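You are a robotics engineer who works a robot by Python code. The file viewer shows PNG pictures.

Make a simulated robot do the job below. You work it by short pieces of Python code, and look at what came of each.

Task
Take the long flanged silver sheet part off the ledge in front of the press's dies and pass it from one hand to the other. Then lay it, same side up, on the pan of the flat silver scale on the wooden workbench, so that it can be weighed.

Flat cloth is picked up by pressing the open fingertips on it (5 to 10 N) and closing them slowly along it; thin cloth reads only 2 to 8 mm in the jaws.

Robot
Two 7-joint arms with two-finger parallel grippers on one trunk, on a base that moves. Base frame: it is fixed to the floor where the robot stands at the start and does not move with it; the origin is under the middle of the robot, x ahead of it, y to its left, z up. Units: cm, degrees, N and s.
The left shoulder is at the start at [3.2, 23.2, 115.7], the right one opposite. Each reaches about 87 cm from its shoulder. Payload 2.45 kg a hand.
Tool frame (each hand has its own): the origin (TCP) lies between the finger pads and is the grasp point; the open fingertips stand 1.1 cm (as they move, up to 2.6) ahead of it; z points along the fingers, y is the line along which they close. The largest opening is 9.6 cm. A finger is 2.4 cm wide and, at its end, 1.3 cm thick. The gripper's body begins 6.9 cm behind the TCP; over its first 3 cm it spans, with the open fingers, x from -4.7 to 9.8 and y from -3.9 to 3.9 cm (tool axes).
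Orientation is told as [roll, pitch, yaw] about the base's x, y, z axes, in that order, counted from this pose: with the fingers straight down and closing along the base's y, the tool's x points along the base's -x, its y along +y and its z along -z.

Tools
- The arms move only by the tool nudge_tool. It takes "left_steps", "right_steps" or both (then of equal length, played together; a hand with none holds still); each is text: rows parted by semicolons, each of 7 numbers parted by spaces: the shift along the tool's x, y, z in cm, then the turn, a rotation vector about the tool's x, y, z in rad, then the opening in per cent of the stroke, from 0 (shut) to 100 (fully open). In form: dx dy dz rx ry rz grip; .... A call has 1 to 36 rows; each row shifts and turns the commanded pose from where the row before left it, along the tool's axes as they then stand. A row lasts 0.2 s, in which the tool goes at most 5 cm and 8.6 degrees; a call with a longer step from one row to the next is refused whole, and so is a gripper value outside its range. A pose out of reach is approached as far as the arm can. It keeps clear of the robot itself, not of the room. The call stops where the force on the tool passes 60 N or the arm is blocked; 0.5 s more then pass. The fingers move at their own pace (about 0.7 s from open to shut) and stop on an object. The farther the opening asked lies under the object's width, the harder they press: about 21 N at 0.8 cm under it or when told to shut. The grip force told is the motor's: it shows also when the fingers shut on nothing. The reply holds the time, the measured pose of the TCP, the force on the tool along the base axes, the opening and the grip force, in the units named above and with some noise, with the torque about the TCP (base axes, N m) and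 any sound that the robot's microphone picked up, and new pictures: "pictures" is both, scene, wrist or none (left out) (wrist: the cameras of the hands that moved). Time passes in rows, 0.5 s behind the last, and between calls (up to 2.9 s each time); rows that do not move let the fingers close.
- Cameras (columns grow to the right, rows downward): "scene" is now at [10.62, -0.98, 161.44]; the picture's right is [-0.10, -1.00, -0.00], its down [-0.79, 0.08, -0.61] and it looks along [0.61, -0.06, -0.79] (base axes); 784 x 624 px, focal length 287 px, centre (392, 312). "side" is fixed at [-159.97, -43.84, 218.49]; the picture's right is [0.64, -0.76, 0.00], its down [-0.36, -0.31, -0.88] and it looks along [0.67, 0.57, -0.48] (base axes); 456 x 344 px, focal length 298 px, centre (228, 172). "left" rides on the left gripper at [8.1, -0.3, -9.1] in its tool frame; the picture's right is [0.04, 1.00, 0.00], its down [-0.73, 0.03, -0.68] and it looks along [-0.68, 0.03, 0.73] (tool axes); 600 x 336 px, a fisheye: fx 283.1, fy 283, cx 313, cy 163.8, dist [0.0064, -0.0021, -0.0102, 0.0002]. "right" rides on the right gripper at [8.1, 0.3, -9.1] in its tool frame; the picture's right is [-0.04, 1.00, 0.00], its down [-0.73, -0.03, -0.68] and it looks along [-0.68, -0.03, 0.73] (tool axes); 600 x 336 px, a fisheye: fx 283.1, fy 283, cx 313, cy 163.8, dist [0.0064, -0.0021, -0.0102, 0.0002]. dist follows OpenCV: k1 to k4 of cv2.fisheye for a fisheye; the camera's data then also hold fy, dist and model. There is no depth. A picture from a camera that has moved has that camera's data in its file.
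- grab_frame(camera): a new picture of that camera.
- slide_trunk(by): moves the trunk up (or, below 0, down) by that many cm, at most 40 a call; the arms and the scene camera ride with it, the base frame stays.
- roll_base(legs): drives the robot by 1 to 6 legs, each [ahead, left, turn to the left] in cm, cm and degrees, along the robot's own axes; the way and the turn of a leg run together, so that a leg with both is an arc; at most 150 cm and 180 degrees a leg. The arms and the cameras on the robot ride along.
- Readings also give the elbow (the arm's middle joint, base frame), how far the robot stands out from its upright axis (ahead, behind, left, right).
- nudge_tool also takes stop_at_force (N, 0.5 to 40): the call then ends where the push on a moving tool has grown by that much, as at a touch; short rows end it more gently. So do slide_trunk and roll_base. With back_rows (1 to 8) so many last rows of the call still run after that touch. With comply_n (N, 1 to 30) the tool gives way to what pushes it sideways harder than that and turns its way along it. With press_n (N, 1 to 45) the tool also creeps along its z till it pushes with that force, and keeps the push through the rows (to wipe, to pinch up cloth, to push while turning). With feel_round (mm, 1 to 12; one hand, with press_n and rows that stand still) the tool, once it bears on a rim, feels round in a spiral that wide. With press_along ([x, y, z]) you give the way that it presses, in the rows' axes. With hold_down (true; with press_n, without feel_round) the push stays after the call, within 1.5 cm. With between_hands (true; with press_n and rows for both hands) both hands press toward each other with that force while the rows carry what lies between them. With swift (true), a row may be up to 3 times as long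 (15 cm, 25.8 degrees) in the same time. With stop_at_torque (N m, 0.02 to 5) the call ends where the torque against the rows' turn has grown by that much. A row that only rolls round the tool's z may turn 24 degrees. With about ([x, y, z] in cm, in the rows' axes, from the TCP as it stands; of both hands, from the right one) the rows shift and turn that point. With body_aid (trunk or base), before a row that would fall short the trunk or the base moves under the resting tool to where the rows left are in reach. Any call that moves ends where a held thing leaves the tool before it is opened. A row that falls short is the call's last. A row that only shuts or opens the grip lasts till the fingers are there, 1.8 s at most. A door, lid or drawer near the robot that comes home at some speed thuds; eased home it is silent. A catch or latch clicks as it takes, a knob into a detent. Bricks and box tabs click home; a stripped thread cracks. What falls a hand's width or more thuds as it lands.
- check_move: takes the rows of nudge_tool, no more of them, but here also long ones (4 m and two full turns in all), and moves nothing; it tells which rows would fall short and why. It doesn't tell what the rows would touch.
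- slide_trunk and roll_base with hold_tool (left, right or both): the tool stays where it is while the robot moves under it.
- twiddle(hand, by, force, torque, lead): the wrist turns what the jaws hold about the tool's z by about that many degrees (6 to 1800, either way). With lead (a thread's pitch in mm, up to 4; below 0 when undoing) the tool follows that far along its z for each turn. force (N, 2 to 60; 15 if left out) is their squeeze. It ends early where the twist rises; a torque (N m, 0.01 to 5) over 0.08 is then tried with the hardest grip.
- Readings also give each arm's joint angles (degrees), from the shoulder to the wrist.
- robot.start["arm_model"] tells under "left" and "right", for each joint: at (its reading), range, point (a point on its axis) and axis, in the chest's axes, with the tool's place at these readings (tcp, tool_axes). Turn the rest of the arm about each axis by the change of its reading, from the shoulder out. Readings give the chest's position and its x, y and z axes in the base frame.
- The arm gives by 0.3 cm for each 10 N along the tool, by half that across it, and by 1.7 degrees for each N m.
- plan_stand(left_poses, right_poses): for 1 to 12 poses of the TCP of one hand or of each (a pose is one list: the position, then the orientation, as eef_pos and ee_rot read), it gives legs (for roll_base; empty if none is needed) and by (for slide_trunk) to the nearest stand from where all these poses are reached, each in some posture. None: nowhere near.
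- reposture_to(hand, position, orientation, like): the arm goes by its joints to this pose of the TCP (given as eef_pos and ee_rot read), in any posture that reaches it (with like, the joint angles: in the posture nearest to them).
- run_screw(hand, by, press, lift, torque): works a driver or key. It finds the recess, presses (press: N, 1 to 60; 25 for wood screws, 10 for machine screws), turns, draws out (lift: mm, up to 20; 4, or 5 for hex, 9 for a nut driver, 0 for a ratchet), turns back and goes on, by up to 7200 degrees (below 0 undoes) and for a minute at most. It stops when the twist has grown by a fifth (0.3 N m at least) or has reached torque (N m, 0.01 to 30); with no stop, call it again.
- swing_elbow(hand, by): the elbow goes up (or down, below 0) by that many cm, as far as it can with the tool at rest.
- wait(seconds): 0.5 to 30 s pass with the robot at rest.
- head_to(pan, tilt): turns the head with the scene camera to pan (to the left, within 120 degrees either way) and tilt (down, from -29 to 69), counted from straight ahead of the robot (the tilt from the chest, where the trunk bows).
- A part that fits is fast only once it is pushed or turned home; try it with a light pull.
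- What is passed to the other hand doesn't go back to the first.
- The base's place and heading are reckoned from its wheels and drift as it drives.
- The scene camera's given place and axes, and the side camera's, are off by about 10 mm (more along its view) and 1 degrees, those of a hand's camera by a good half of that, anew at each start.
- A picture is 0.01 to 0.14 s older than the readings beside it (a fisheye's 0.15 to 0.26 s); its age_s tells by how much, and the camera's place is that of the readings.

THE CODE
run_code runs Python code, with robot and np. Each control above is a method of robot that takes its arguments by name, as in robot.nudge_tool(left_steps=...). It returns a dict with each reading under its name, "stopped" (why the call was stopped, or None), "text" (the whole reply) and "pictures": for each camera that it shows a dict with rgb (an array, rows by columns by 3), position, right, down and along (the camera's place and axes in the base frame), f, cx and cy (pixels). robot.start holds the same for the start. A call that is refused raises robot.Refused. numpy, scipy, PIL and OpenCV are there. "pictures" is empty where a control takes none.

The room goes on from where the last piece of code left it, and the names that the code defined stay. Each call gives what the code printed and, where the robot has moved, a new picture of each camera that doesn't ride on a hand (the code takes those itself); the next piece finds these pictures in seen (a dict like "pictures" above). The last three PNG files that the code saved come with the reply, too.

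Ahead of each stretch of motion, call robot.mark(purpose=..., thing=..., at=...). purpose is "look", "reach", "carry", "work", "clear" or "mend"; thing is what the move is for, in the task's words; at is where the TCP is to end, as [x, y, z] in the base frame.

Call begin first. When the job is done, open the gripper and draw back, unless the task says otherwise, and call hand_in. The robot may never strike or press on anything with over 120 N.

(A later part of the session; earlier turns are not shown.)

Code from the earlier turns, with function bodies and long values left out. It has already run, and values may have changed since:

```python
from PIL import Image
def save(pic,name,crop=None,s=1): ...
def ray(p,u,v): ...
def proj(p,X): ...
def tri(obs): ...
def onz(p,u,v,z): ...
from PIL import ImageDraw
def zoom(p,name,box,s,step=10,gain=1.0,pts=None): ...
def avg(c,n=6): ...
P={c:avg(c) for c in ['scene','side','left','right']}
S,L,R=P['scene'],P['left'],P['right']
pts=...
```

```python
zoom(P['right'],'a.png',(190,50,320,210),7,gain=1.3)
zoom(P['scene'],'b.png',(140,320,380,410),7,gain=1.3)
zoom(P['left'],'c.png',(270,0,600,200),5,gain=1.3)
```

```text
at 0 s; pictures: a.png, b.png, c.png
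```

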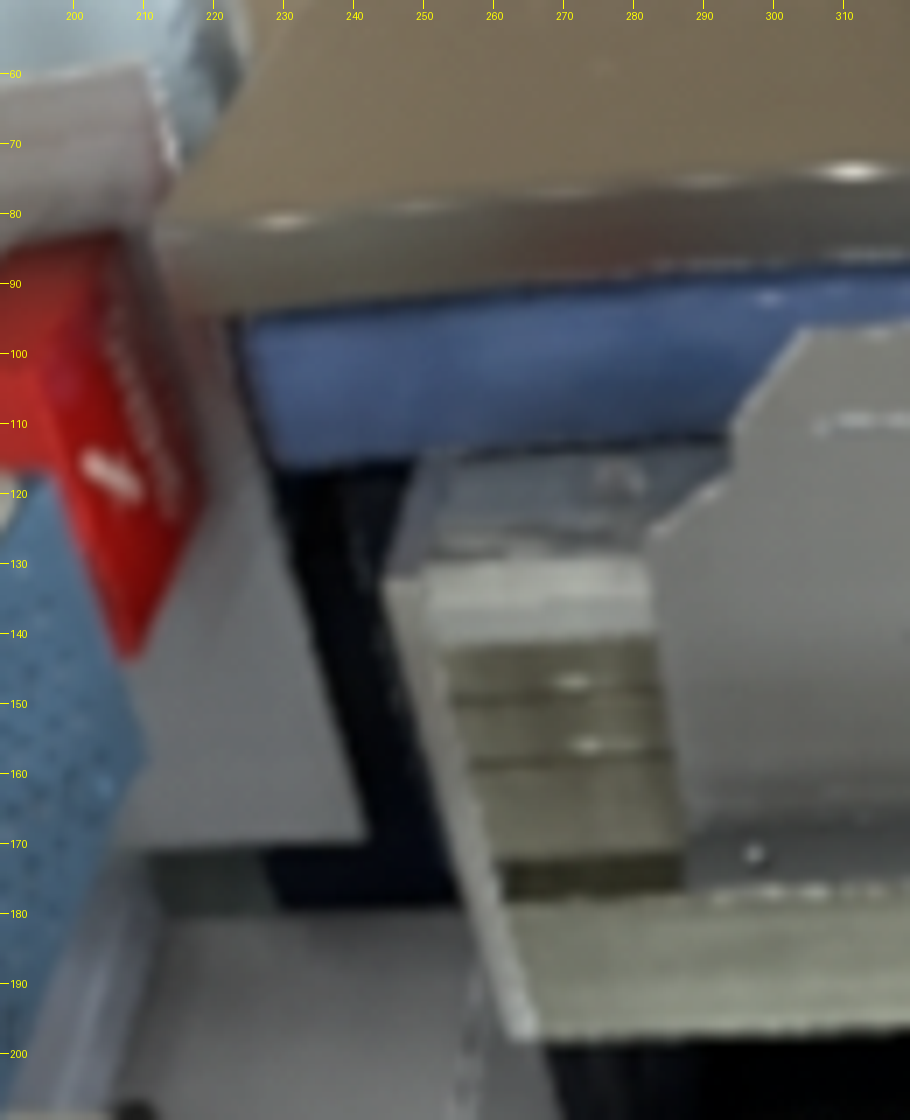

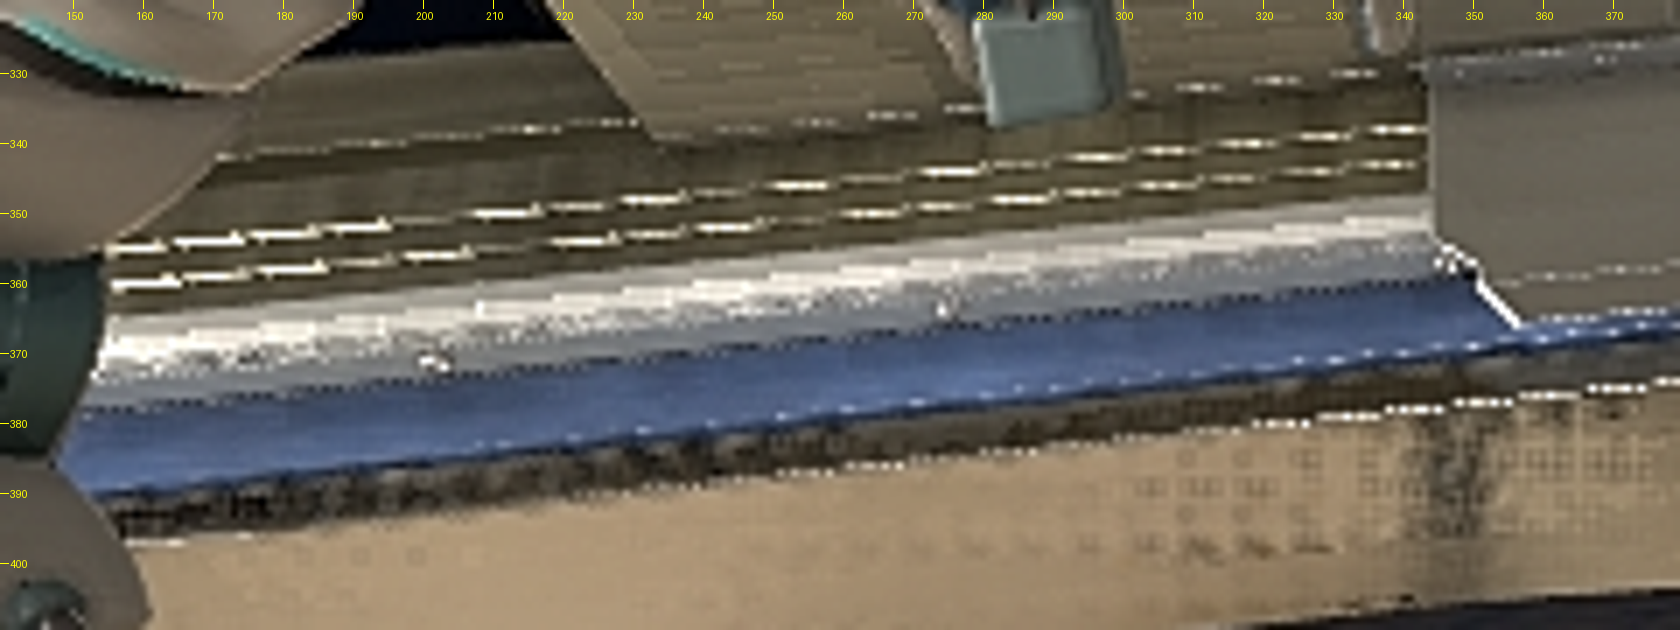

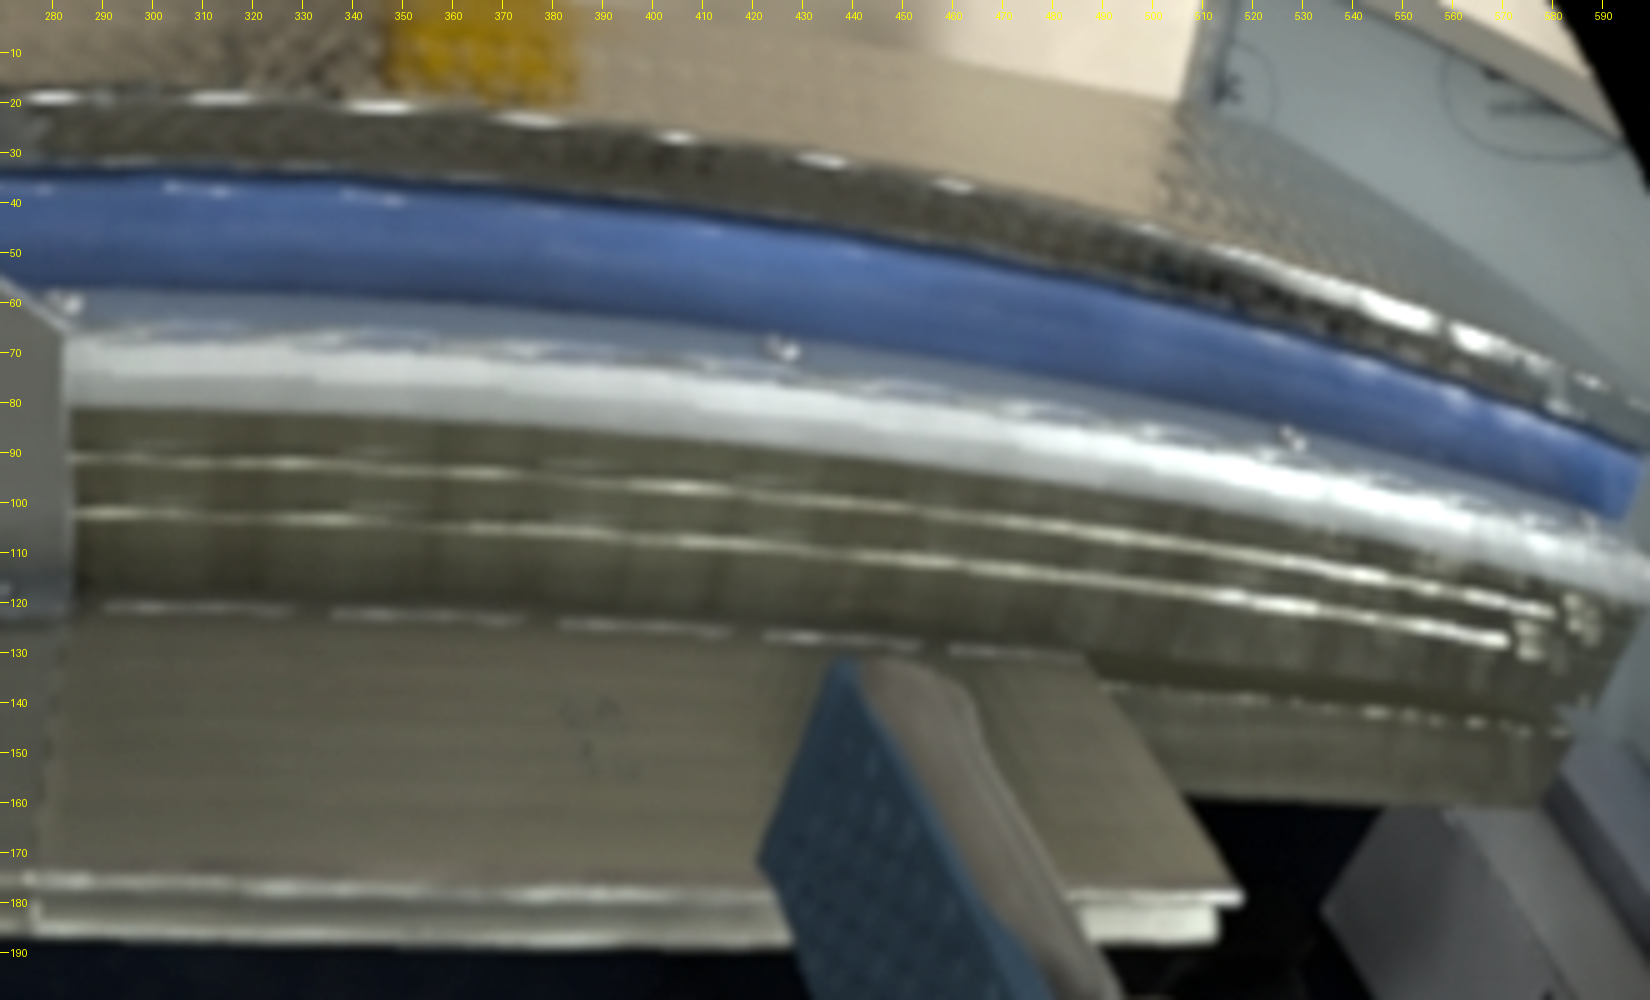

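```python
from scipy.optimize import least_squares
from scipy.spatial.transform import Rotation as Rot
def adj(p,v):
    q=dict(p);Rm=Rot.from_rotvec(np.radians(v[3:6])).as_matrix()
    q['position']=p['position']+v[:3]
    for k in('right','down','along'):q[k]=Rm@p[k]
    return q
cams={'S':S,'L':L,'R':R}
pt={
'frontL':[('S',356.5,366),('L',254,33.5),('R',531.5,98)],
'bendL':[('S',351,360),('L',266.5,48),('R',534.5,109)],
'notchL':[('S',350.5,357.5),('L',267,54),('R',532.5,115)],
'cornerL':[('S',344.5,354),('L',283,65),('R',536.5,121)],
'backtopL':[('S',342.7,328.5),('L',284.5,122.5),('R',526,164)],
'hole1':[('S',348,330),('L',270.3,117.3),('R',517.5,159.7)],
'hole2':[('S',368,328),('L',230.5,117.3),('R',492,161.5)],
'backtopR':[('S',475,316.5),('R',288,177),('L',66.5,127)],
'holeR':[('S',470,319),('R',297.5,171.7),('L',74,123)],
'frontR':[('L',61,62),('R',304,96.5)],
'bendR':[('L',59.5,73),('R',294,111)],
'apronR':[('R',212.5,83.5),('L',41,58.5),('S',512,360)],
'blueFR':[('R',224.5,96),('L',47.5,68)],
'blueBR':[('R',229.5,116),('L',53,83)],
'railFR':[('R',244.5,133),('L',44,92)],
'holderBR':[('R',262,198),('L',70,147.5),('S',483,303)],
'screw1':[('L',282,60),('S',346,356.5)],
'screw2':[('L',426,69),('S',274.5,363.5)],
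'screw3':[('L',528,87),('S',201.5,371)],
'dieTopL':[('L',517.5,179),('S',217,317.5)],
}
ln={
'apronF':[('L',279,19),('L',345,21),('L',433,31.5),('L',99,40),('L',54,54),('R',230,81),('R',311,74),('S',162,397),('S',263,386),('S',341,378),('S',484,363)],
'blueF':[('L',278,37.5),('L',313,38),('L',348,39.5),('R',299,92),('R',392,88),('R',430,88.5),('S',231.5,381),('S',288,375.5),('S',340,370),('S',404,364)],
'blueB':[('L',300,58),('L',400,65),('L',500,83),('R',270,113),('R',545,111.5),('S',200,373.5),('S',280,366),('S',340,360)],
'railTopB':[('L',300,81),('L',400,86.5),('L',500,101),('R',265,141),('R',540,133.5),('S',200,361),('S',280,353.5),('S',340,348)],
'hl1':[('L',290,91),('L',403,97),('L',540,114.5),('R',271,147),('R',540,139.5),('S',161,360),('S',243,352),('S',336,343)],
'hl2':[('L',290,102),('L',410,108),('L',527,120.5),('R',274,156),('R',532,147),('S',168,354),('S',254,346),('S',339,338)],
'partF':[('L',235,34.5),('L',130,44),('R',335,95.5),('R',410,93.5),('R',500,96),('S',375,364),('S',462,355)],
'hem':[('L',235,48.5),('L',100,64.5),('R',320,109.5),('R',385,107),('S',372,358),('S',461,349)],
}
names=list(pt);lns=list(ln)
def fit():
    x0=np.concatenate([np.zeros(18),[0]]+[tri([(cams[c],u,v) for c,u,v in pt[k]])[0] for k in names]+[[48,92] for k in lns])
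    def res(x):
        C={c:adj(cams[c],x[6*i:6*i+6]) for i,c in enumerate('SLR')}
        r=list(x[0:3]/0.8)+list(x[3:6]/0.7)+list(x[6:9]/.4)+list(x[9:12]/.4)+list(x[12:15]/.4)+list(x[15:18]/.4)
        yaw=x[18];o=19;X={}
        for k in names:
            X[k]=x[o:o+3];o+=3
            for c,u,v in pt[k]: r+=list((proj(C[c],X[k])[0]-[u,v])/0.7)
        for k in lns:
            a=np.array([x[o],0,x[o+1]]);o+=2;d=np.array([-np.sin(yaw),np.cos(yaw),0])
            for c,u,v in ln[k]:
                O,D=ray(C[c],u,v);n=np.cross(a-O,d);n/=np.linalg.norm(n);r.append(D@n*285/0.7)
        zs=[X[k][2] for k in['frontL','bendL','frontR','bendR']]
        r+=[(zs[0]-zs[2])/.05,(zs[1]-zs[3])/.05,(X['backtopL'][2]-X['backtopR'][2])/.05]
        return np.array(r)
    s=least_squares(res,x0,loss='soft_l1');return s
s=fit();x=s.x
print(x[:18].reshape(3,6).round(2),np.degrees(x[18]),np.sqrt(np.mean(s.fun**2)))
o=19
for k in names: print(k,x[o:o+3].round(2));o+=3
for k in lns: print(k,x[o:o+2].round(2));o+=2
```

```text
[[-0.93  0.75  0.48 -0.56 -0.04 -0.43]
 [-0.09 -0.34 -0.17 -0.04  0.1   0.26]
 [ 0.3   0.13  0.05  0.43 -0.03 -0.16]] 0.6292711441515351 0.5663660214235426
frontL [44.75  4.72 94.47]
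bendL [46.52  6.13 94.55]
notchL [47.35  6.16 94.59]
cornerL [48.77  7.99 94.28]
backtopL [55.9   8.22 96.17]
hole1 [55.57  6.42 95.49]
hole2 [55.7   1.05 95.47]
backtopR [ 56.28 -29.69  96.18]
holeR [ 56.18 -28.39  95.32]
frontR [ 45.18 -26.82  94.47]
bendR [ 46.99 -28.1   94.55]
apronR [ 45.01 -39.3   89.2 ]
blueFR [ 47.23 -38.1   89.13]
blueBR [ 50.68 -38.16  88.96]
railFR [ 49.84 -34.65  94.5 ]
holderBR [ 62.49 -34.52  94.36]
screw1 [48.94  7.69 92.36]
screw2 [48.42 26.32 92.97]
screw3 [48.26 45.08 92.78]
dieTopL [ 54.65  36.51 106.63]
apronF [44.26 89.73]
blueF [46.98 89.12]
blueB [49.9  89.53]
railTopB [50.87 94.62]
hl1 [52.86 93.56]
hl2 [54.51 93.53]
partF [44.61 94.96]
hem [46.56 94.73]
at 0 s; pictures: none, as the robot has not moved
```

```python
D=P['side']
for n,(u,v) in dict(benchlegR=(172.5,201),benchlegL=(38,281),doorLfloor=(247,235),pedal=(285,283),pedal2=(311,277),wheelBL=(280,332),wheelFR=(352,320),pressFL=(263,238),pressFR=(410,310),cab=(175,186)).items(): print(n,onz(D,u,v,0))
for z in (85,90):
  print(z)
  for n,(u,v) in dict(benchFR=(175,138),benchBR=(137,125),benchFL=(0,205),plate=(57,170),pale=(150,141),black=(72,154),weldA=(383,311),weldB=(456,336),weldC=(372,343)).items(): print(' ',n,onz(D,u,v,z))
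print('doorR',onz(S,520,451,5),onz(S,520,451,15),'pedal',onz(S,300,522,0),onz(S,332,518,0))
AM=robot.start['arm_model']
def fk(h,q,chest=None):
    m=AM[h];T=np.eye(4);pts=[]
    for i in range(7):
        a=np.array(m['axis'][i]);a/=np.linalg.norm(a);p=np.array(m['point'][i])
        pts.append((T@np.r_[p,1])[:3])
        Rm=Rot.from_rotvec(a*np.radians(q[i]-m['at'][i])).as_matrix()
        M=np.eye(4);M[:3,:3]=Rm;M[:3,3]=p-Rm@p;T=T@M
    pos=(T@np.r_[m['tcp'],1])[:3];Rt=T[:3,:3]@np.array(m['tool_axes']).T
    cp,ca=chest if chest else (np.array(st['chest position']),np.array(st['chest axes']).T)
    return cp+ca@pos,ca@Rt,np.array([cp+ca@p for p in pts])
st=robot.start
R0=np.diag([-1.,1,-1])
def rpy2R(e): return Rot.from_euler('xyz',e,degrees=True).as_matrix()@R0
def R2rpy(Rm): return Rot.from_matrix(Rm@R0.T).as_euler('xyz',degrees=True)
for h in('left','right'):
    p,Rm,pts=fk(h,st[h+'_joint angles']);print(p.round(2),R2rpy(Rm).round(2),pts.round(1))
```

```text
benchlegR [ 40.33 219.75   0.  ]
benchlegL [-125.3   213.66   -0.  ]
doorLfloor [ 49.45 105.31   0.  ]
pedal [18.97 39.12  0.  ]
pedal2 [40.66 24.18  0.  ]
wheelBL [-24.58  17.78   0.  ]
wheelFR [ 21.44 -21.04   0.  ]
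pressFL [56.76 88.99  0.  ]
pressFR [ 61.54 -54.5    0.  ]
cab [ 67.45 246.08   0.  ]
85
  benchFR [ 52.   217.41  85.  ]
  benchBR [ 49.85 290.74  85.  ]
  benchFL [-128.01  215.78   85.  ]
  plate [-73.91 241.47  85.  ]
  pale [ 27.13 232.54  85.  ]
  black [-47.95 266.32  85.  ]
  weldA [-34.06 -40.06  85.  ]
  weldB [-26.03 -69.96  85.  ]
  weldC [-54.74 -41.08  85.  ]
90
  benchFR [ 44.06 207.62  90.  ]
  benchBR [ 41.99 278.21  90.  ]
  benchFL [-129.2   206.05   90.  ]
  plate [-77.14 230.79  90.  ]
  pale [ 20.12 222.19  90.  ]
  black [-52.14 254.7   90.  ]
  weldA [-38.78 -40.2   90.  ]
  weldB [-31.04 -68.98  90.  ]
  weldC [-58.68 -41.19  90.  ]
doorR [ 36.75 -67.95   5.  ] [ 35.08 -63.67  15.  ] pedal [18.65 40.33  0.  ] [18.72 25.9   0.  ]
[ 43.29  11.9  117.47] [-0.   -0.18 -0.01] [[  3.3  16.1 115.7]
 [  3.3  23.2 115.7]
 [ 11.8  28.6 118. ]
 [ 32.8  38.7 124.5]
 [ 37.9  30.9 129.5]
 [ 43.2  11.9 138.1]
 [ 43.2  11.9 132.6]]
[ 36.93 -25.68 113.87] [-0.03 -0.12  0.01] [[  3.3 -16.1 115.7]
 [  3.3 -23.2 115.7]
 [  8.8 -31.9 116.5]
 [ 23.6 -50.7 120. ]
 [ 29.5 -43.7 125.3]
 [ 36.9 -25.7 134.5]
 [ 36.9 -25.7 129. ]]
at 0 s; pictures: none, as the robot has not moved
```

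```python
def axesR(z,x):
    z=np.array(z,float);z/=np.linalg.norm(z);x=np.array(x,float);x-=z*(x@z);x/=np.linalg.norm(x)
    return np.stack([x,np.cross(z,x),z],1)
def cur(h): return np.array(st[h+'_eef_pos'],float),rpy2R(st[h+'_ee_rot'])
def rows_from(p0,Rm0,poses):
    out=[];p,Rm=p0,Rm0
    for q,Rq,g in poses:
        d=Rm.T@(q-p);r=Rot.from_matrix(Rm.T@Rq).as_rotvec()
        out.append('%.3f %.3f %.3f %.5f %.5f %.5f %.1f'%(*d,*r,g));p,Rm=q,Rq
    return '; '.join(out)
def lin(p0,Ra,p1,Rb,n,g0,g1,ease=True):
    rv=Rot.from_matrix(Ra.T@Rb).as_rotvec();o=[]
    for i in range(1,n+1):
        t=i/n;s=(0.5*t+0.5*(3*t*t-2*t**3)) if ease else t
        o.append((p0+(np.array(p1)-p0)*s,Ra@Rot.from_rotvec(rv*s).as_matrix(),g0+(g1-g0)*s))
    return o
def ik(h,p,Rm,q0,w=0.002,chest=None):
    lo,hi=np.array(AM[h]['range']).T
    q0=np.clip(q0,lo+.1,hi-.1)
    def f(q):
        a,B,_=fk(h,q,chest);return np.r_[a-p,Rot.from_matrix(B.T@Rm).as_rotvec()*30,w*(q-q0)]
    s=least_squares(f,q0,bounds=(lo,hi));return s.x,np.linalg.norm(s.fun[:6])
for h,sg in(('right',1),('left',-1)):
  for xs in(1,-1):
    for yaw in (0,20):
        a=np.radians(yaw*sg);z=[np.cos(a),np.sin(a),0];Rg=axesR(z,[0,xs,0])
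        pg=np.array([45.8,-10.7,94.5]);pp=pg-9*np.array(z)
        p0,Ra=cur(h);path=lin(p0,Ra,pp,Rg,20,100,40)+lin(pp,Rg,pg,Rg,4,40,40)
        q=np.array(st[h+'_joint angles']);em=0
        for p,Rm,g in path: q,e=ik(h,p,Rm,q);em=max(em,e)
        print(h,xs,yaw,'ang',round(np.degrees(Rot.from_matrix(Ra.T@Rg).magnitude())),q.round(0),round(em,2),fk(h,q)[2][3].round(0))
        try: print('   ',robot.check_move(**{h+'_steps':rows_from(p0,Ra,path)})['text'][:600])
        except Exception as e: print(e)
```

```text
right 1 0 ang 120 [ -19.  -23.   -8.  130. -164.   19. -130.] 8.95 [-6. -9. 86.]
    right hand would fall short: row 8, 9, 10, 11, 12, 13, 14, 15, 16, 17, 18, 19, 20 (row 8: joint 4 at its end (1 is at the shoulder); short by 1.0 cm and 5.0 degrees; another posture of the arm reaches the last pose; with body_aid the robot looks for a place from which the rows are in reach)
right 1 20 ang 109 [ -11.    1.  -12.  133. -164.   30. -105.] 5.58 [ -2. -23.  82.]
    right hand would fall short: row 9, 10, 11, 12, 13, 14, 15, 16, 17, 18, 19, 20 (row 9: joint 4 at its end (1 is at the shoulder); short by 0.7 cm and 3.0 degrees; another posture of the arm reaches the last pose; with body_aid the robot looks for a place from which the rows are in reach)
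right -1 0 ang 120 [ 110.   -0. -147.  131. -164.  115. -115.] 5.64 [ 37. -21. 123.]
    right hand would fall short: row 9, 10, 11, 12, 13, 14, 15, 16, 17, 18, 19 (row 9: joint 4 at its end (1 is at the shoulder); short by 1.4 cm and 7.0 degrees; another posture of the arm reaches the last pose; with body_aid the robot looks for a place from which the rows are in reach)
right -1 20 ang 132 [ 118.   -6. -147.  138. -164.  109. -112.] 11.45 [ 35. -18. 128.]
    right hand would fall short: row 8, 9, 10, 11, 12, 13, 14, 15, 16, 17, 18, 19, 20 (row 8: joint 4 at its end (1 is at the shoulder); short by 1.4 cm and 8.0 degrees; another posture of the arm reaches the last pose; with body_aid the robot looks for a place from which the rows are in reach)
left 1 0 ang 120 [ 102.  -22. -135.  104. -157.  112. -126.] 4.72 [ 34.   8. 118.]
    left hand would fall short: row 16, 17, 18, 19, 20 (row 16: joint 2, 6 at its end (1 is at the shoulder); short by 0.4 cm and 1.0 degrees; another posture of the arm reaches the last pose; with body_aid the robot looks for a place from which the rows are in reach)
left 1 20 ang 132 [ 114.  -23. -143.  115. -164.   99. -115.] 1.77 [ 33.   8. 124.]
    left hand would fall short: row 19, 20 (row 19: joint 2, 6 at its end (1 is at the shoulder); short by 0.4 cm and 2.0 degrees; another posture of the arm reaches the last pose; with body_aid the robot looks for a place from which the rows are in reach)
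left -1 0 ang 120 [ 102.  -22. -135.  104. -157.  112.   54.] 4.72 [ 34.   8. 118.]
    left hand would fall short: row 18, 19, 20 (row 18: joint 2, 6 at its end (1 is at the shoulder); short by 1.1 cm and 4.0 degrees; another posture of the arm reaches the last pose; with body_aid the robot looks for a place from which the rows are in reach)
left -1 20 ang 109 [ 114.  -23. -143.  115. -164.   99.   65.] 1.97 [ 33.   8. 124.]
    left hand would fall short: row 12, 13, 14, 15, 16, 17, 18, 19, 20 (row 12: joint 4 at its end (1 is at the shoulder); short by 0.9 cm and 3.0 degrees; another posture of the arm reaches the last pose; with body_aid the robot looks for a place from which the rows are in reach)
at 0 s; pictures: scene, side
```

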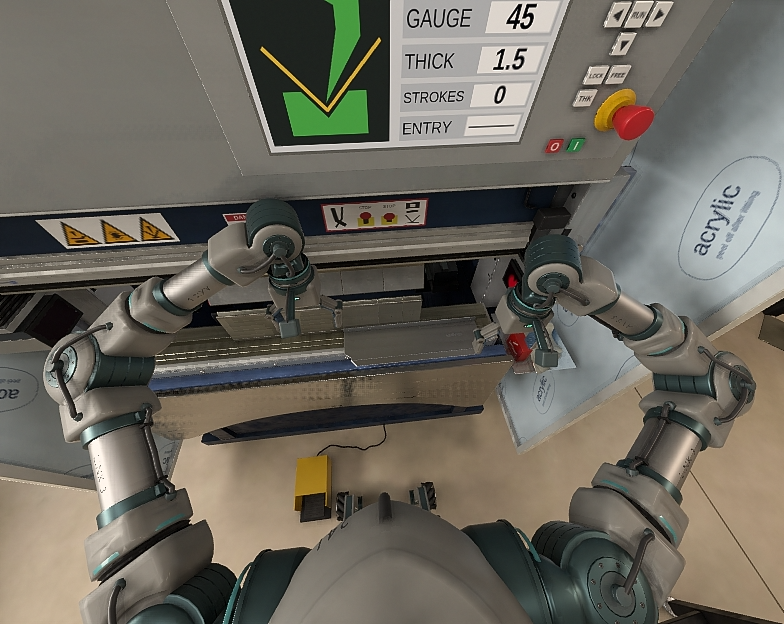

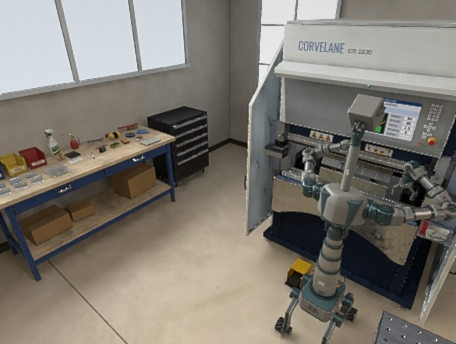

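```python
rng=np.random.default_rng(0)
def margin(h,q):
    lo,hi=np.array(AM[h]['range']).T;return np.minimum(q-lo,hi-q).min()
def sols(h,p,Rm,n=40,chest=None):
    lo,hi=np.array(AM[h]['range']).T;o=[]
    for i in range(n):
        q,e=ik(h,p,Rm,lo+(hi-lo)*rng.random(7),w=1e-4,chest=chest)
        if e<0.1:o.append(q)
    return o
for h,sg in(('right',1),('left',-1)):
  q0=np.array(st[h+'_joint angles'])
  for xs in(1,-1):
    for yaw in (0,20):
        a=np.radians(yaw*sg);z=np.array([np.cos(a),np.sin(a),0]);Rg=axesR(z,[0,xs,0])
        pp=np.array([45.8,-10.7,94.5])-6*z
        o=sols(h,pp,Rg,30);o.sort(key=lambda q:np.linalg.norm(q-q0))
        print(h,xs,yaw)
        for q in o[:6]:print('   ',q.round(0),round(margin(h,q)),fk(h,q)[2][3].round(0))
```

```text
right 1 0
    [ 17.  35. -67. 138. 121.  79. -19.] 6 [ 11. -41.  87.]
    [ -3.  23. -47. 138. 119.  59. -31.] 6 [  2. -35.  83.]
    [  66.   34. -116.  138.  -43. -113. -172.] 0 [ 29. -40. 101.]
    [  66.   34. -116.  138.  -43. -113. -172.] 0 [ 29. -40. 101.]
    [  66.   34. -116.  138.  -43. -113. -172.] 0 [ 29. -40. 101.]
    [  69.   33. -119.  138.  139.  115.   11.] 0 [ 30. -39. 102.]
right 1 20
    [ -21.    7.  -11.  141. -164.   26. -103.] 0 [ -8. -27.  83.]
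    [ -21.    7.  -11.  141. -164.   26. -103.] 0 [ -8. -27.  83.]
    [ -21.    7.  -11.  141. -164.   26. -103.] 0 [ -8. -27.  83.]
    [ -21.    7.  -11.  141. -164.   26. -103.] 0 [ -8. -27.  83.]
    [  48.   58.  -96.  141.  -53.  -68. -172.] 0 [ 18. -51. 101.]
    [  66.   56. -115.  141.  -52.  -77. -165.] 3 [ 22. -50. 105.]
right -1 0
    [-24.  -5. -26. 138. -49. -28. -61.] 6 [-10. -19.  84.]
    [-23.  -3. -27. 138. -51. -30. -58.] 6 [ -9. -20.  84.]
    [-15.  10. -35. 138. -59. -44. -42.] 6 [ -5. -28.  83.]
    [ -31.  -23.  -18.  138.   -9.  -17. -110.] 0 [-12.  -9.  88.]
    [-11.  15. -39. 138. -60. -49. -38.] 6 [ -3. -30.  83.]
    [ -7.  20. -43. 138. -61. -55. -33.] 6 [ -0. -33.  83.]
right -1 20
    [-14.  29. -24. 141. -26. -29. -49.] 3 [ -3. -39.  86.]
    [-14.  30. -25. 141. -28. -29. -47.] 3 [ -3. -39.  86.]
    [-13.  32. -26. 141. -31. -31. -43.] 3 [ -2. -40.  86.]
    [-13.  32. -26. 141. -31. -31. -42.] 3 [ -2. -40.  86.]
    [-10.  35. -29. 141. -35. -33. -36.] 3 [ -1. -42.  87.]
    [ 14.  54. -59. 141. -51. -52.  -7.] 3 [  9. -49.  94.]
left 1 0
    [-17. -23. -49. 110. -95. -39. -33.] 0 [-5.  8. 86.]
    [ 10.  -6. -67. 110. -76. -71. -30.] 17 [ 8. 17. 82.]
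    [ 13.  -5. -69. 110. -74. -75. -29.] 18 [10. 17. 82.]
    [ 33.  -0. -85. 110. -60. -96. -20.] 19 [21. 20. 86.]
    [  51.   -1.  -99.  110.  -45. -111.   -8.] 4 [28. 20. 92.]
    [  57.   -2. -103.  110.  -39. -115.   -3.] 0 [30. 19. 95.]
left 1 20
    [-15. -12. -42. 123. -43. -26. -72.] 11 [-5. 14. 84.]
    [-15. -12. -42. 123. -44. -27. -71.] 11 [-5. 14. 84.]
    [-15. -12. -42. 123. -44. -27. -71.] 11 [-5. 14. 83.]
    [-18. -16. -40. 123. -37. -23. -82.] 7 [-6. 12. 85.]
    [-10.  -7. -46. 123. -49. -32. -61.] 16 [-2. 17. 82.]
    [ -24.  -23.  -36.  123.  -20.  -19. -105.] 0 [-9.  8. 87.]
left -1 0
    [ 25.  -2. -78. 110. 114.  87. -24.] 21 [16. 19. 84.]
    [ 38.  -0. -88. 110. 123. 100. -17.] 15 [23. 20. 87.]
    [-17. -23. -49. 110.  85.  39. -33.] 0 [-5.  8. 86.]
    [-10. -18. -53. 110. -89. -47. 147.] 5 [-2. 10. 84.]
    [-10. -18. -53. 110. -89. -47. 147.] 5 [-2. 10. 84.]
    [-17. -23. -49. 110. -95. -39. 147.] 0 [-5.  8. 86.]
left -1 20
    [  69.   10. -113.  123.  -34. -100. -172.] 0 [ 34.  27. 101.]
    [  69.   10. -113.  123.  -34. -100. -172.] 0 [ 34.  27. 101.]
    [  69.   10. -113.  123.  -34. -100. -172.] 0 [ 34.  27. 101.]
    [ 48.  15. -95. 123. 135.  85.  -9.] 21 [27. 29. 92.]
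    [ 51.  15. -97. 123. 136.  87.  -7.] 21 [28. 29. 93.]
    [  65.   12. -110.  123.  144.   97.    4.] 18 [33. 27. 99.]
at 0 s; pictures: none, as the robot has not moved
```

```python
def jpath(h,q0,q1,n=10,chest=None):
    for t in np.linspace(0,1,n+1):
        q=q0+(q1-q0)*t;p,Rm,pts=fk(h,q,chest)
        tips=[p+Rm@np.array([0,s*5.5,1.5]) for s in(1,-1)];cam=p+Rm@np.array([9.8,0,-8])
        print('  %.1f'%t,'tcp',p.round(0),'z',Rm[:,2].round(2),'maxx %.0f'%max(tips[0][0],tips[1][0],cam[0]),'cam',cam.round(0),'el',pts[3].round(0),'wr',pts[5].round(0))
for h,xs,yaw,seed in(('right',-1,15,[-14,29,-24,141,-26,-29,-49]),('left',1,-10,[0,0,-55,115,-60,-55,-40])):
    a=np.radians(yaw);z=np.array([np.cos(a),np.sin(a),0]);Rg=axesR(z,[0,xs,0])
    pp=np.array([45.8,-10.7,94.5])-6*z
    q1,e=ik(h,pp,Rg,np.array(seed,float));print(h,q1.round(0),e)
    jpath(h,np.array(st[h+'_joint angles']),q1)
    print(robot.plan_stand(**{h+'_poses':[[*pp,*R2rpy(Rg)],[*(pp+6*z),*R2rpy(Rg)]]}))
```

```text
right [-16.  22. -25. 141. -32. -32. -51.] 0.00017069746911442467
  0.0 tcp [ 37. -26. 114.] z [ 0. -0. -1.] maxx 37 cam [ 27. -26. 122.] el [ 24. -51. 120.] wr [ 37. -26. 135.]
  0.1 tcp [ 36. -18. 109.] z [-0.12  0.27 -0.95] maxx 36 cam [ 27. -20. 118.] el [ 26. -49. 116.] wr [ 38. -23. 129.]
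  0.2 tcp [ 33. -10. 107.] z [-0.26  0.53 -0.81] maxx 34 cam [ 26. -15. 116.] el [ 27. -48. 111.] wr [ 39. -21. 124.]
  0.3 tcp [ 31.  -4. 107.] z [-0.37  0.75 -0.55] maxx 32 cam [ 25. -11. 117.] el [ 27. -47. 106.] wr [ 38. -20. 119.]
  0.4 tcp [ 29.  -0. 109.] z [-0.38  0.89 -0.23] maxx 32 cam [ 26.  -8. 118.] el [ 25. -45. 101.] wr [ 37. -19. 114.]
  0.5 tcp [ 30.   2. 111.] z [-0.28  0.95  0.1 ] maxx 34 cam [ 28.  -8. 119.] el [ 23. -44.  96.] wr [ 35. -18. 109.]
  0.6 tcp [ 32.   2. 113.] z [-0.06  0.93  0.36] maxx 37 cam [ 31.  -9. 119.] el [ 19. -42.  91.] wr [ 33. -17. 105.]
  0.7 tcp [ 35.   0. 112.] z [0.24 0.83 0.51] maxx 41 cam [ 35. -12. 116.] el [ 14. -40.  88.] wr [ 30. -17. 102.]
  0.8 tcp [ 39.  -3. 109.] z [0.57 0.66 0.49] maxx 44 cam [ 38. -16. 111.] el [  8. -39.  85.] wr [ 27. -17.  99.]
  0.9 tcp [ 41.  -8. 103.] z [0.83 0.47 0.31] maxx 44 cam [ 38. -20. 103.] el [  2. -37.  84.] wr [ 24. -17.  96.]
  1.0 tcp [ 40. -12.  95.] z [ 0.97  0.26 -0.  ] maxx 41 cam [ 35. -24.  95.] el [ -5. -35.  84.] wr [ 20. -18.  95.]
{'stopped': None, 'text': 'legs: []\nby: 0.0', 'legs': [], 'by': 0.0, 'pictures': {}}
left [  2.  -3. -59. 117. -69. -54. -37.] 0.00017942625316583218
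  0.0 tcp [ 43.  12. 117.] z [ 0. -0. -1.] maxx 43 cam [ 33.  12. 125.] el [ 33.  39. 125.] wr [ 43.  12. 138.]
  0.1 tcp [ 43.   3. 111.] z [-0.11 -0.28 -0.96] maxx 43 cam [ 34.   5. 120.] el [ 35.  37. 119.] wr [ 45.   9. 131.]
  0.2 tcp [ 40.  -5. 107.] z [-0.23 -0.54 -0.81] maxx 41 cam [ 33.  -1. 117.] el [ 36.  35. 113.] wr [ 45.   6. 124.]
  0.3 tcp [ 37. -12. 105.] z [-0.32 -0.76 -0.57] maxx 39 cam [ 32.  -6. 115.] el [ 35.  33. 107.] wr [ 44.   4. 117.]
  0.4 tcp [ 35. -17. 106.] z [-0.32 -0.91 -0.27] maxx 38 cam [ 31. -10. 115.] el [ 34.  31. 101.] wr [ 42.   2. 111.]
  0.5 tcp [ 34. -20. 107.] z [-0.22 -0.97  0.05] maxx 39 cam [ 32. -11. 116.] el [31. 29. 96.] wr [ 39.  -0. 106.]
  0.6 tcp [ 35. -21. 108.] z [-0.01 -0.95  0.31] maxx 41 cam [ 34. -11. 115.] el [27. 27. 91.] wr [ 35.  -2. 102.]
  0.7 tcp [ 37. -21. 108.] z [ 0.29 -0.84  0.46] maxx 43 cam [ 37.  -9. 113.] el [22. 25. 87.] wr [31. -3. 99.]
  0.8 tcp [ 40. -18. 106.] z [ 0.6  -0.66  0.46] maxx 44 cam [ 38.  -6. 108.] el [16. 23. 84.] wr [27. -4. 97.]
  0.9 tcp [ 41. -14. 101.] z [ 0.86 -0.42  0.29] maxx 44 cam [ 37.  -2. 102.] el [10. 21. 82.] wr [23. -5. 95.]
  1.0 tcp [ 40. -10.  95.] z [ 0.98 -0.17  0.  ] maxx 41 cam [34.  1. 94.] el [ 4. 19. 82.] wr [20. -6. 95.]
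{'stopped': None, 'text': 'legs: []\nby: 0.0', 'legs': [], 'by': 0.0, 'pictures': {}}
at 0 s; pictures: scene, side
```

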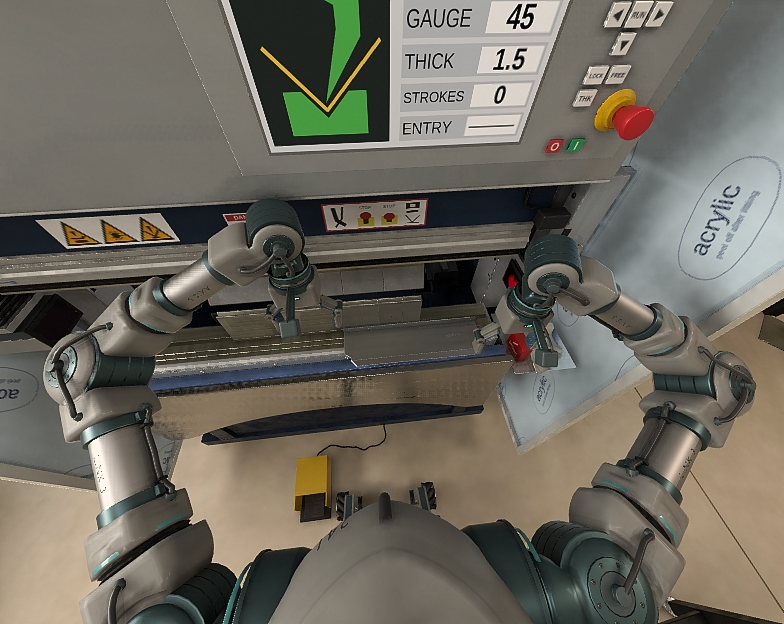

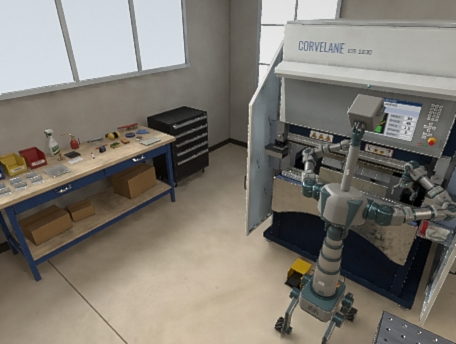

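```python
def chk(h,path):
    p0,Ra=cur(h)
    return robot.check_move(**{h+'_steps':rows_from(p0,Ra,path)})
first=True
for d in(0,12,22):
 for h,sg in(('right',1),('left',-1)):
  for xs in(1,-1):
    for yaw in (0,20,35):
        a=np.radians(yaw*sg);z=np.array([np.cos(a),np.sin(a),0]);Rg=axesR(z,[0,xs,0])
        pg=np.array([45.8+d,-10.7,94.5]);pp=pg-[6,0,0]
        p0,Ra=cur(h);path=lin(p0,Ra,pp,Rg,20,100,40)+lin(pp,Rg,pg,Rg,3,40,40)
        r=chk(h,path)
        if first:print(r.keys());first=False
        print(d,h,xs,yaw,r['text'][:150].replace('hand would fall short','X'))
```

```text
dict_keys(['stopped', 'text', 'right hand would fall short', 'pictures'])
0 right 1 0 right X: row 8, 9, 10, 11, 12, 13, 14, 15, 16, 17, 18, 19, 20 (row 8: joint 4 at its end (1 is at the shoulder); short by 0.4 cm a
0 right 1 20 right X: row 10, 11, 12, 13, 14, 15, 16, 17, 18, 19, 20 (row 10: joint 4 at its end (1 is at the shoulder); short by 1.6 cm and 7.
0 right 1 35 right X: row 11, 12, 13, 14, 15, 16, 17, 18, 19, 20 (row 11: joint 4 at its end (1 is at the shoulder); short by 0.8 cm and 3.0 de
0 right -1 0 right X: row 9, 10, 11, 12, 13, 14, 15, 16, 17, 18, 20 (row 9: joint 4 at its end (1 is at the shoulder); short by 0.4 cm and 2.0 
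0 right -1 20 right X: row 8, 9, 10, 11, 12, 13, 14, 15, 16, 17, 18, 19, 20 (row 8: joint 4 at its end (1 is at the shoulder); short by 0.8 cm a
0 right -1 35 right X: row 8, 9, 10, 11, 12, 13, 14, 15, 16, 17, 18, 19, 20, 21, 22, 23 (row 8: joint 4 at its end (1 is at the shoulder); short
0 left 1 0 left X: row 18, 19, 20 (row 18: joint 2, 6 at its end (1 is at the shoulder); short by 1.5 cm and 5.0 degrees; another posture of 
0 left 1 20 left X: row 20 (row 20: joint 2, 5 at its end (1 is at the shoulder); short by 0.8 cm and 3.0 degrees; another posture of the arm 
0 left 1 35 left X: row 17, 18, 19, 20, 21, 22, 23 (row 17: joint 2, 5 at its end (1 is at the shoulder); short by 0.6 cm and 2.0 degrees; ano
0 left -1 0 left X: row 19, 20 (row 19: joint 2, 6 at its end (1 is at the shoulder); short by 0.9 cm and 3.0 degrees; another posture of the 
0 left -1 20 left X: row 14, 15, 16, 17, 18, 19, 20, 21, 22 (row 14: joint 5 at its end (1 is at the shoulder); short by 1.6 cm and 6.0 degrees
0 left -1 35 left X: row 14, 15, 16, 17, 18, 19, 20 (row 14: joint 5 at its end (1 is at the shoulder); short by 0.5 cm and 1.0 degrees; anothe
12 right 1 0 right X: row 14, 15, 16, 17, 18, 19, 20, 21, 22, 23 (row 14: joint 4, 5 at its end (1 is at the shoulder); short by 1.6 cm and 7.0
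12 right 1 20 every row is in reach
12 right 1 35 every row is in reach
12 right -1 0 right X: row 18, 19, 20, 22 (row 18: joint 3, 5 at its end (1 is at the shoulder); short by 1.2 cm and 5.0 degrees; another postur
12 right -1 20 right X: row 14, 15, 16, 17, 18, 19, 20, 21, 22, 23 (row 14: joint 3, 5 at its end (1 is at the shoulder); short by 0.5 cm and 3.0
12 right -1 35 right X: row 10, 11, 12, 13, 14, 15, 16, 17, 18, 19, 20, 21, 22, 23 (row 10: joint 4 at its end (1 is at the shoulder); short by 0
12 left 1 0 every row is in reach
12 left 1 20 left X: row 19, 20, 21, 22, 23 (row 19: joint 3, 5 at its end (1 is at the shoulder); short by 0.5 cm and 2.0 degrees; another pos
12 left 1 35 left X: row 16, 17, 18, 19, 20, 21, 22, 23 (row 16: joint 3, 5 at its end (1 is at the shoulder); short by 0.6 cm and 3.0 degrees;
12 left -1 0 every row is in reach
12 left -1 20 left X: row 14, 15, 16, 17, 18, 19, 20 (row 14: joint 5 at its end (1 is at the shoulder); short by 1.0 cm and 3.0 degrees; anothe
12 left -1 35 left X: row 16, 17 (row 16: the arm would meet the robot's body; short by 0.8 cm and 3.0 degrees; another posture of the arm reach
22 right 1 0 right X: row 14, 15, 16, 17, 18, 19, 20, 22 (row 14: joint 5 at its end (1 is at the shoulder); short by 0.9 cm and 3.0 degrees; a
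22 right 1 20 every row is in reach
22 right 1 35 every row is in reach
22 right -1 0 right X: row 17, 18, 19, 20, 22 (row 17: joint 3, 5 at its end (1 is at the shoulder); short by 0.5 cm and 2.0 degrees; another po
22 right -1 20 right X: row 14, 15, 16, 17, 18, 19, 20, 22 (row 14: joint 3, 5 at its end (1 is at the shoulder); short by 0.6 cm and 3.0 degrees
22 right -1 35 right X: row 13, 14, 15, 16, 17, 18, 19, 20, 21, 22, 23 (row 13: joint 5 at its end (1 is at the shoulder); short by 1.2 cm and 5.
22 left 1 0 every row is in reach
22 left 1 20 left X: row 18, 19, 20, 22 (row 18: joint 3, 5 at its end (1 is at the shoulder); short by 0.8 cm and 3.0 degrees; another posture
22 left 1 35 left X: row 16, 17, 18, 19, 20, 21, 22, 23 (row 16: joint 3, 5 at its end (1 is at the shoulder); short by 2.0 cm and 8.0 degrees;
22 left -1 0 every row is in reach
22 left -1 20 left X: row 15, 16, 17, 18, 19, 20 (row 15: joint 5 at its end (1 is at the shoulder); short by 2.1 cm and 7.0 degrees; another po
22 left -1 35 every row is in reach
at 0 s; pictures: scene, side
```

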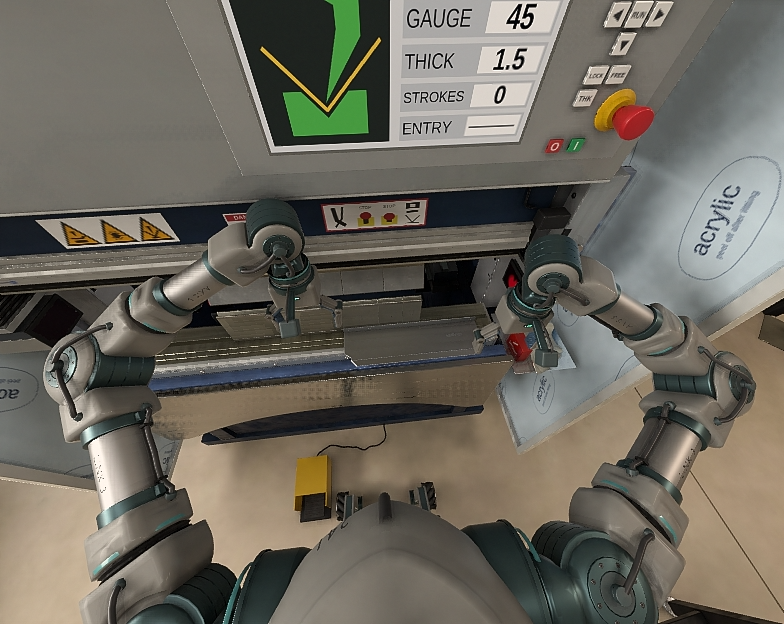

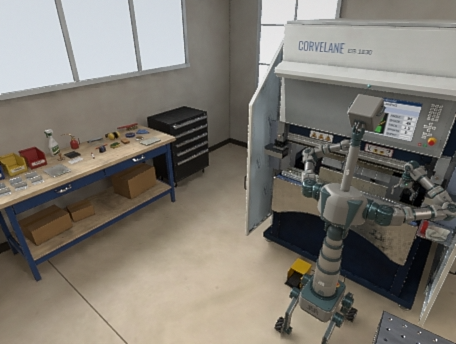

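```python
def dev(h,q0,q1):
    ps=np.array([fk(h,q0+(q1-q0)*t)[0] for t in np.linspace(0,1,21)])
    a,b=ps[0],ps[-1];u=(b-a)/np.linalg.norm(b-a)
    t=np.clip((ps-a)@u,0,np.linalg.norm(b-a));return np.linalg.norm(ps-a-np.outer(t,u),axis=1).max(),np.linalg.norm(np.diff(ps,axis=0),axis=1).sum()
d=15
for h,xs,yaw in(('right',-1,0),('right',-1,15),('right',1,15),('left',1,0),('left',1,-15)):
    a=np.radians(yaw);z=np.array([np.cos(a),np.sin(a),0]);Rg=axesR(z,[0,xs,0])
    pp=np.array([45.8+d-7,-10.7,94.5]);q0=np.array(st[h+'_joint angles'])
    o=sols(h,pp,Rg,40);o=[q for q in o if margin(h,q)>3];o.sort(key=lambda q:q[0])
    print(h,xs,yaw)
    for q in o:
        dv=dev(h,q0,q)
        if dv[1]<80:print('   ',q.round(0),round(margin(h,q)),fk(h,q)[2][3].round(0),np.round(dv))
    p0,Ra=cur(h);q=q0
    for p,Rm,g in lin(p0,Ra,pp,Rg,20,100,40): q,e=ik(h,p,Rm,q)
    print('  straight:',q.round(0),round(e,2),fk(h,q)[2][3].round(0))
```

```text
right -1 0
    [  5.   3. -25. 119. -42. -39. -52.] 25 [  7. -23.  81.] [29. 75.]
    [  5.   4. -26. 119. -42. -40. -50.] 25 [  7. -24.  82.] [28. 75.]
    [ 11.  13. -33. 119. -45. -48. -39.] 25 [ 10. -29.  83.] [27. 70.]
    [ 11.  13. -33. 119. -45. -48. -39.] 25 [ 10. -29.  83.] [27. 70.]
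    [ 12.  15. -36. 119. -45. -50. -36.] 25 [ 11. -30.  83.] [26. 69.]
    [ 15.  18. -39. 119. -46. -53. -32.] 25 [ 12. -32.  84.] [25. 67.]
    [ 19.  22. -44. 119. -45. -57. -27.] 25 [ 14. -34.  85.] [25. 65.]
    [ 24.  27. -51. 119. -45. -62. -21.] 25 [ 16. -37.  87.] [24. 63.]
    [ 41.  35. -70. 119. -41. -74.  -7.] 25 [ 22. -41.  93.] [22. 60.]
    [ 41.  35. -70. 119. -41. -74.  -7.] 25 [ 22. -41.  93.] [22. 60.]
    [ 41.  35. -71. 119. -41. -74.  -7.] 25 [ 22. -41.  93.] [22. 60.]
    [ 42.  35. -72. 119. -41. -75.  -6.] 25 [ 23. -41.  93.] [22. 60.]
    [ 63.  37. -96. 119. -34. -86.   8.] 25 [ 28. -42. 101.] [22. 60.]
    [ 64.  37. -97. 119. -33. -86.   9.] 25 [ 29. -42. 101.] [22. 60.]
    [  67.   37. -101.  119.  -32.  -88.   11.] 25 [ 29. -41. 102.] [22. 60.]
  straight: [ 112.    2. -147.  119. -164.  102. -119.] 4.5 [ 37. -23. 124.]
right -1 15
    [ 12.  23. -31. 121. -25. -35. -44.] 23 [ 11. -35.  84.] [24. 65.]
    [ 13.  25. -33. 121. -27. -36. -41.] 23 [ 11. -36.  85.] [24. 64.]
    [ 15.  28. -37. 121. -30. -38. -35.] 23 [ 12. -38.  86.] [23. 62.]
    [ 17.  29. -39. 121. -31. -39. -32.] 23 [ 13. -38.  86.] [23. 61.]
    [ 28.  39. -54. 121. -37. -47. -15.] 23 [ 17. -43.  91.] [20. 56.]
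    [ 32.  41. -59. 121. -37. -50. -10.] 23 [ 18. -44.  92.] [20. 55.]
    [ 35.  42. -62. 121. -38. -51.  -8.] 23 [ 19. -44.  93.] [19. 54.]
    [ 51.  46. -82. 121. -39. -60.   5.] 23 [ 23. -46.  99.] [18. 52.]
    [ 53.  46. -84. 121. -39. -60.   6.] 23 [ 24. -46.  99.] [18. 52.]
    [  69.   45. -103.  121.  -37.  -68.   17.] 23 [ 27. -46. 104.] [18. 52.]
    [  91.   37. -129.  121.  -33.  -79.   33.] 18 [ 32. -42. 113.] [20. 55.]
    [  93.   35. -132.  121.  -31.  -80.   36.] 15 [ 33. -41. 114.] [20. 56.]
  straight: [ 118.   -0. -147.  123. -164.   95. -118.] 10.09 [ 36. -22. 128.]
right 1 15
    [ 10.  21. -29. 121. -23. -34. 131.] 23 [ 10. -34.  84.] [25. 67.]
  straight: [   0.  -10.   -7.  121. -164.   32. -114.] 0.0 [  5. -17.  82.]
left 1 0
    [ 15. -17. -44.  93. -73. -50. -31.] 6 [12. 11. 85.] [24. 68.]
    [ 18. -14. -48.  93. -70. -54. -29.] 9 [14. 12. 85.] [24. 67.]
    [ 20. -13. -50.  93. -68. -56. -28.] 10 [15. 13. 85.] [23. 66.]
    [ 20. -13. -50.  93. -68. -56. -28.] 10 [15. 13. 85.] [23. 66.]
    [ 20. -13. -50.  93. -68. -56. -28.] 10 [15. 13. 85.] [23. 66.]
    [ 32.  -5. -62.  93. -58. -70. -21.] 18 [21. 17. 87.] [22. 63.]
    [ 32.  -5. -63.  93. -58. -70. -21.] 18 [21. 18. 87.] [22. 63.]
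    [ 33.  -4. -64.  93. -57. -71. -20.] 19 [21. 18. 87.] [22. 63.]
    [ 45.  -0. -76.  93. -48. -82. -12.] 23 [26. 20. 90.] [21. 62.]
    [ 55.   1. -87.  93. -39. -89.  -4.] 24 [30. 21. 94.] [21. 62.]
    [ 57.   1. -89.  93. -36. -91.  -1.] 24 [31. 21. 96.] [21. 62.]
    [ 58.   1. -91.  93. -35. -91.  -0.] 24 [31. 21. 96.] [21. 62.]
    [ 61.   1. -93.  93. -33. -93.   2.] 22 [32. 21. 97.] [21. 63.]
    [ 64.   1. -97.  93. -29. -95.   5.] 20 [33. 21. 99.] [22. 63.]
    [  77.   -2. -110.   93.  -15. -100.   18.] 15 [ 36.  19. 105.] [22. 65.]
    [  91.  -10. -125.   93.    4. -102.   36.] 13 [ 37.  15. 113.] [23. 68.]
    [  97.  -14. -132.   93.   12. -101.   44.] 9 [ 36.  13. 116.] [24. 70.]
  straight: [ 103.  -19. -138.   93. -159.   98. -128.] 0.0 [ 35.  10. 119.]
left 1 -15
    [ 25.  -1. -54. 101. -50. -49. -32.] 22 [18. 20. 85.] [21. 61.]
    [ 26.  -1. -54. 101. -49. -50. -31.] 22 [18. 20. 85.] [21. 61.]
    [ 35.   5. -64. 101. -46. -58. -22.] 28 [22. 23. 87.] [20. 59.]
    [ 38.   6. -68. 101. -45. -61. -19.] 29 [24. 24. 88.] [19. 58.]
    [ 51.  10. -82. 101. -39. -70.  -7.] 33 [29. 26. 93.] [19. 57.]
    [ 57.  10. -88. 101. -36. -74.  -2.] 33 [31. 26. 95.] [19. 57.]
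    [  69.    9. -101.  101.  -28.  -81.    9.] 32 [ 34.  26. 101.] [19. 57.]
    [  83.    4. -117.  100.  -17.  -87.   25.] 27 [ 37.  23. 109.] [20. 59.]
    [  86.    3. -120.  100.  -15.  -88.   28.] 26 [ 37.  22. 110.] [20. 60.]
    [  94.   -3. -129.  100.   -7.  -90.   38.] 18 [ 37.  19. 114.] [21. 62.]
  straight: [ 112.  -22. -147.  101. -164.   88. -116.] 0.89 [ 34.   9. 123.]
at 0 s; pictures: none, as the robot has not moved
```

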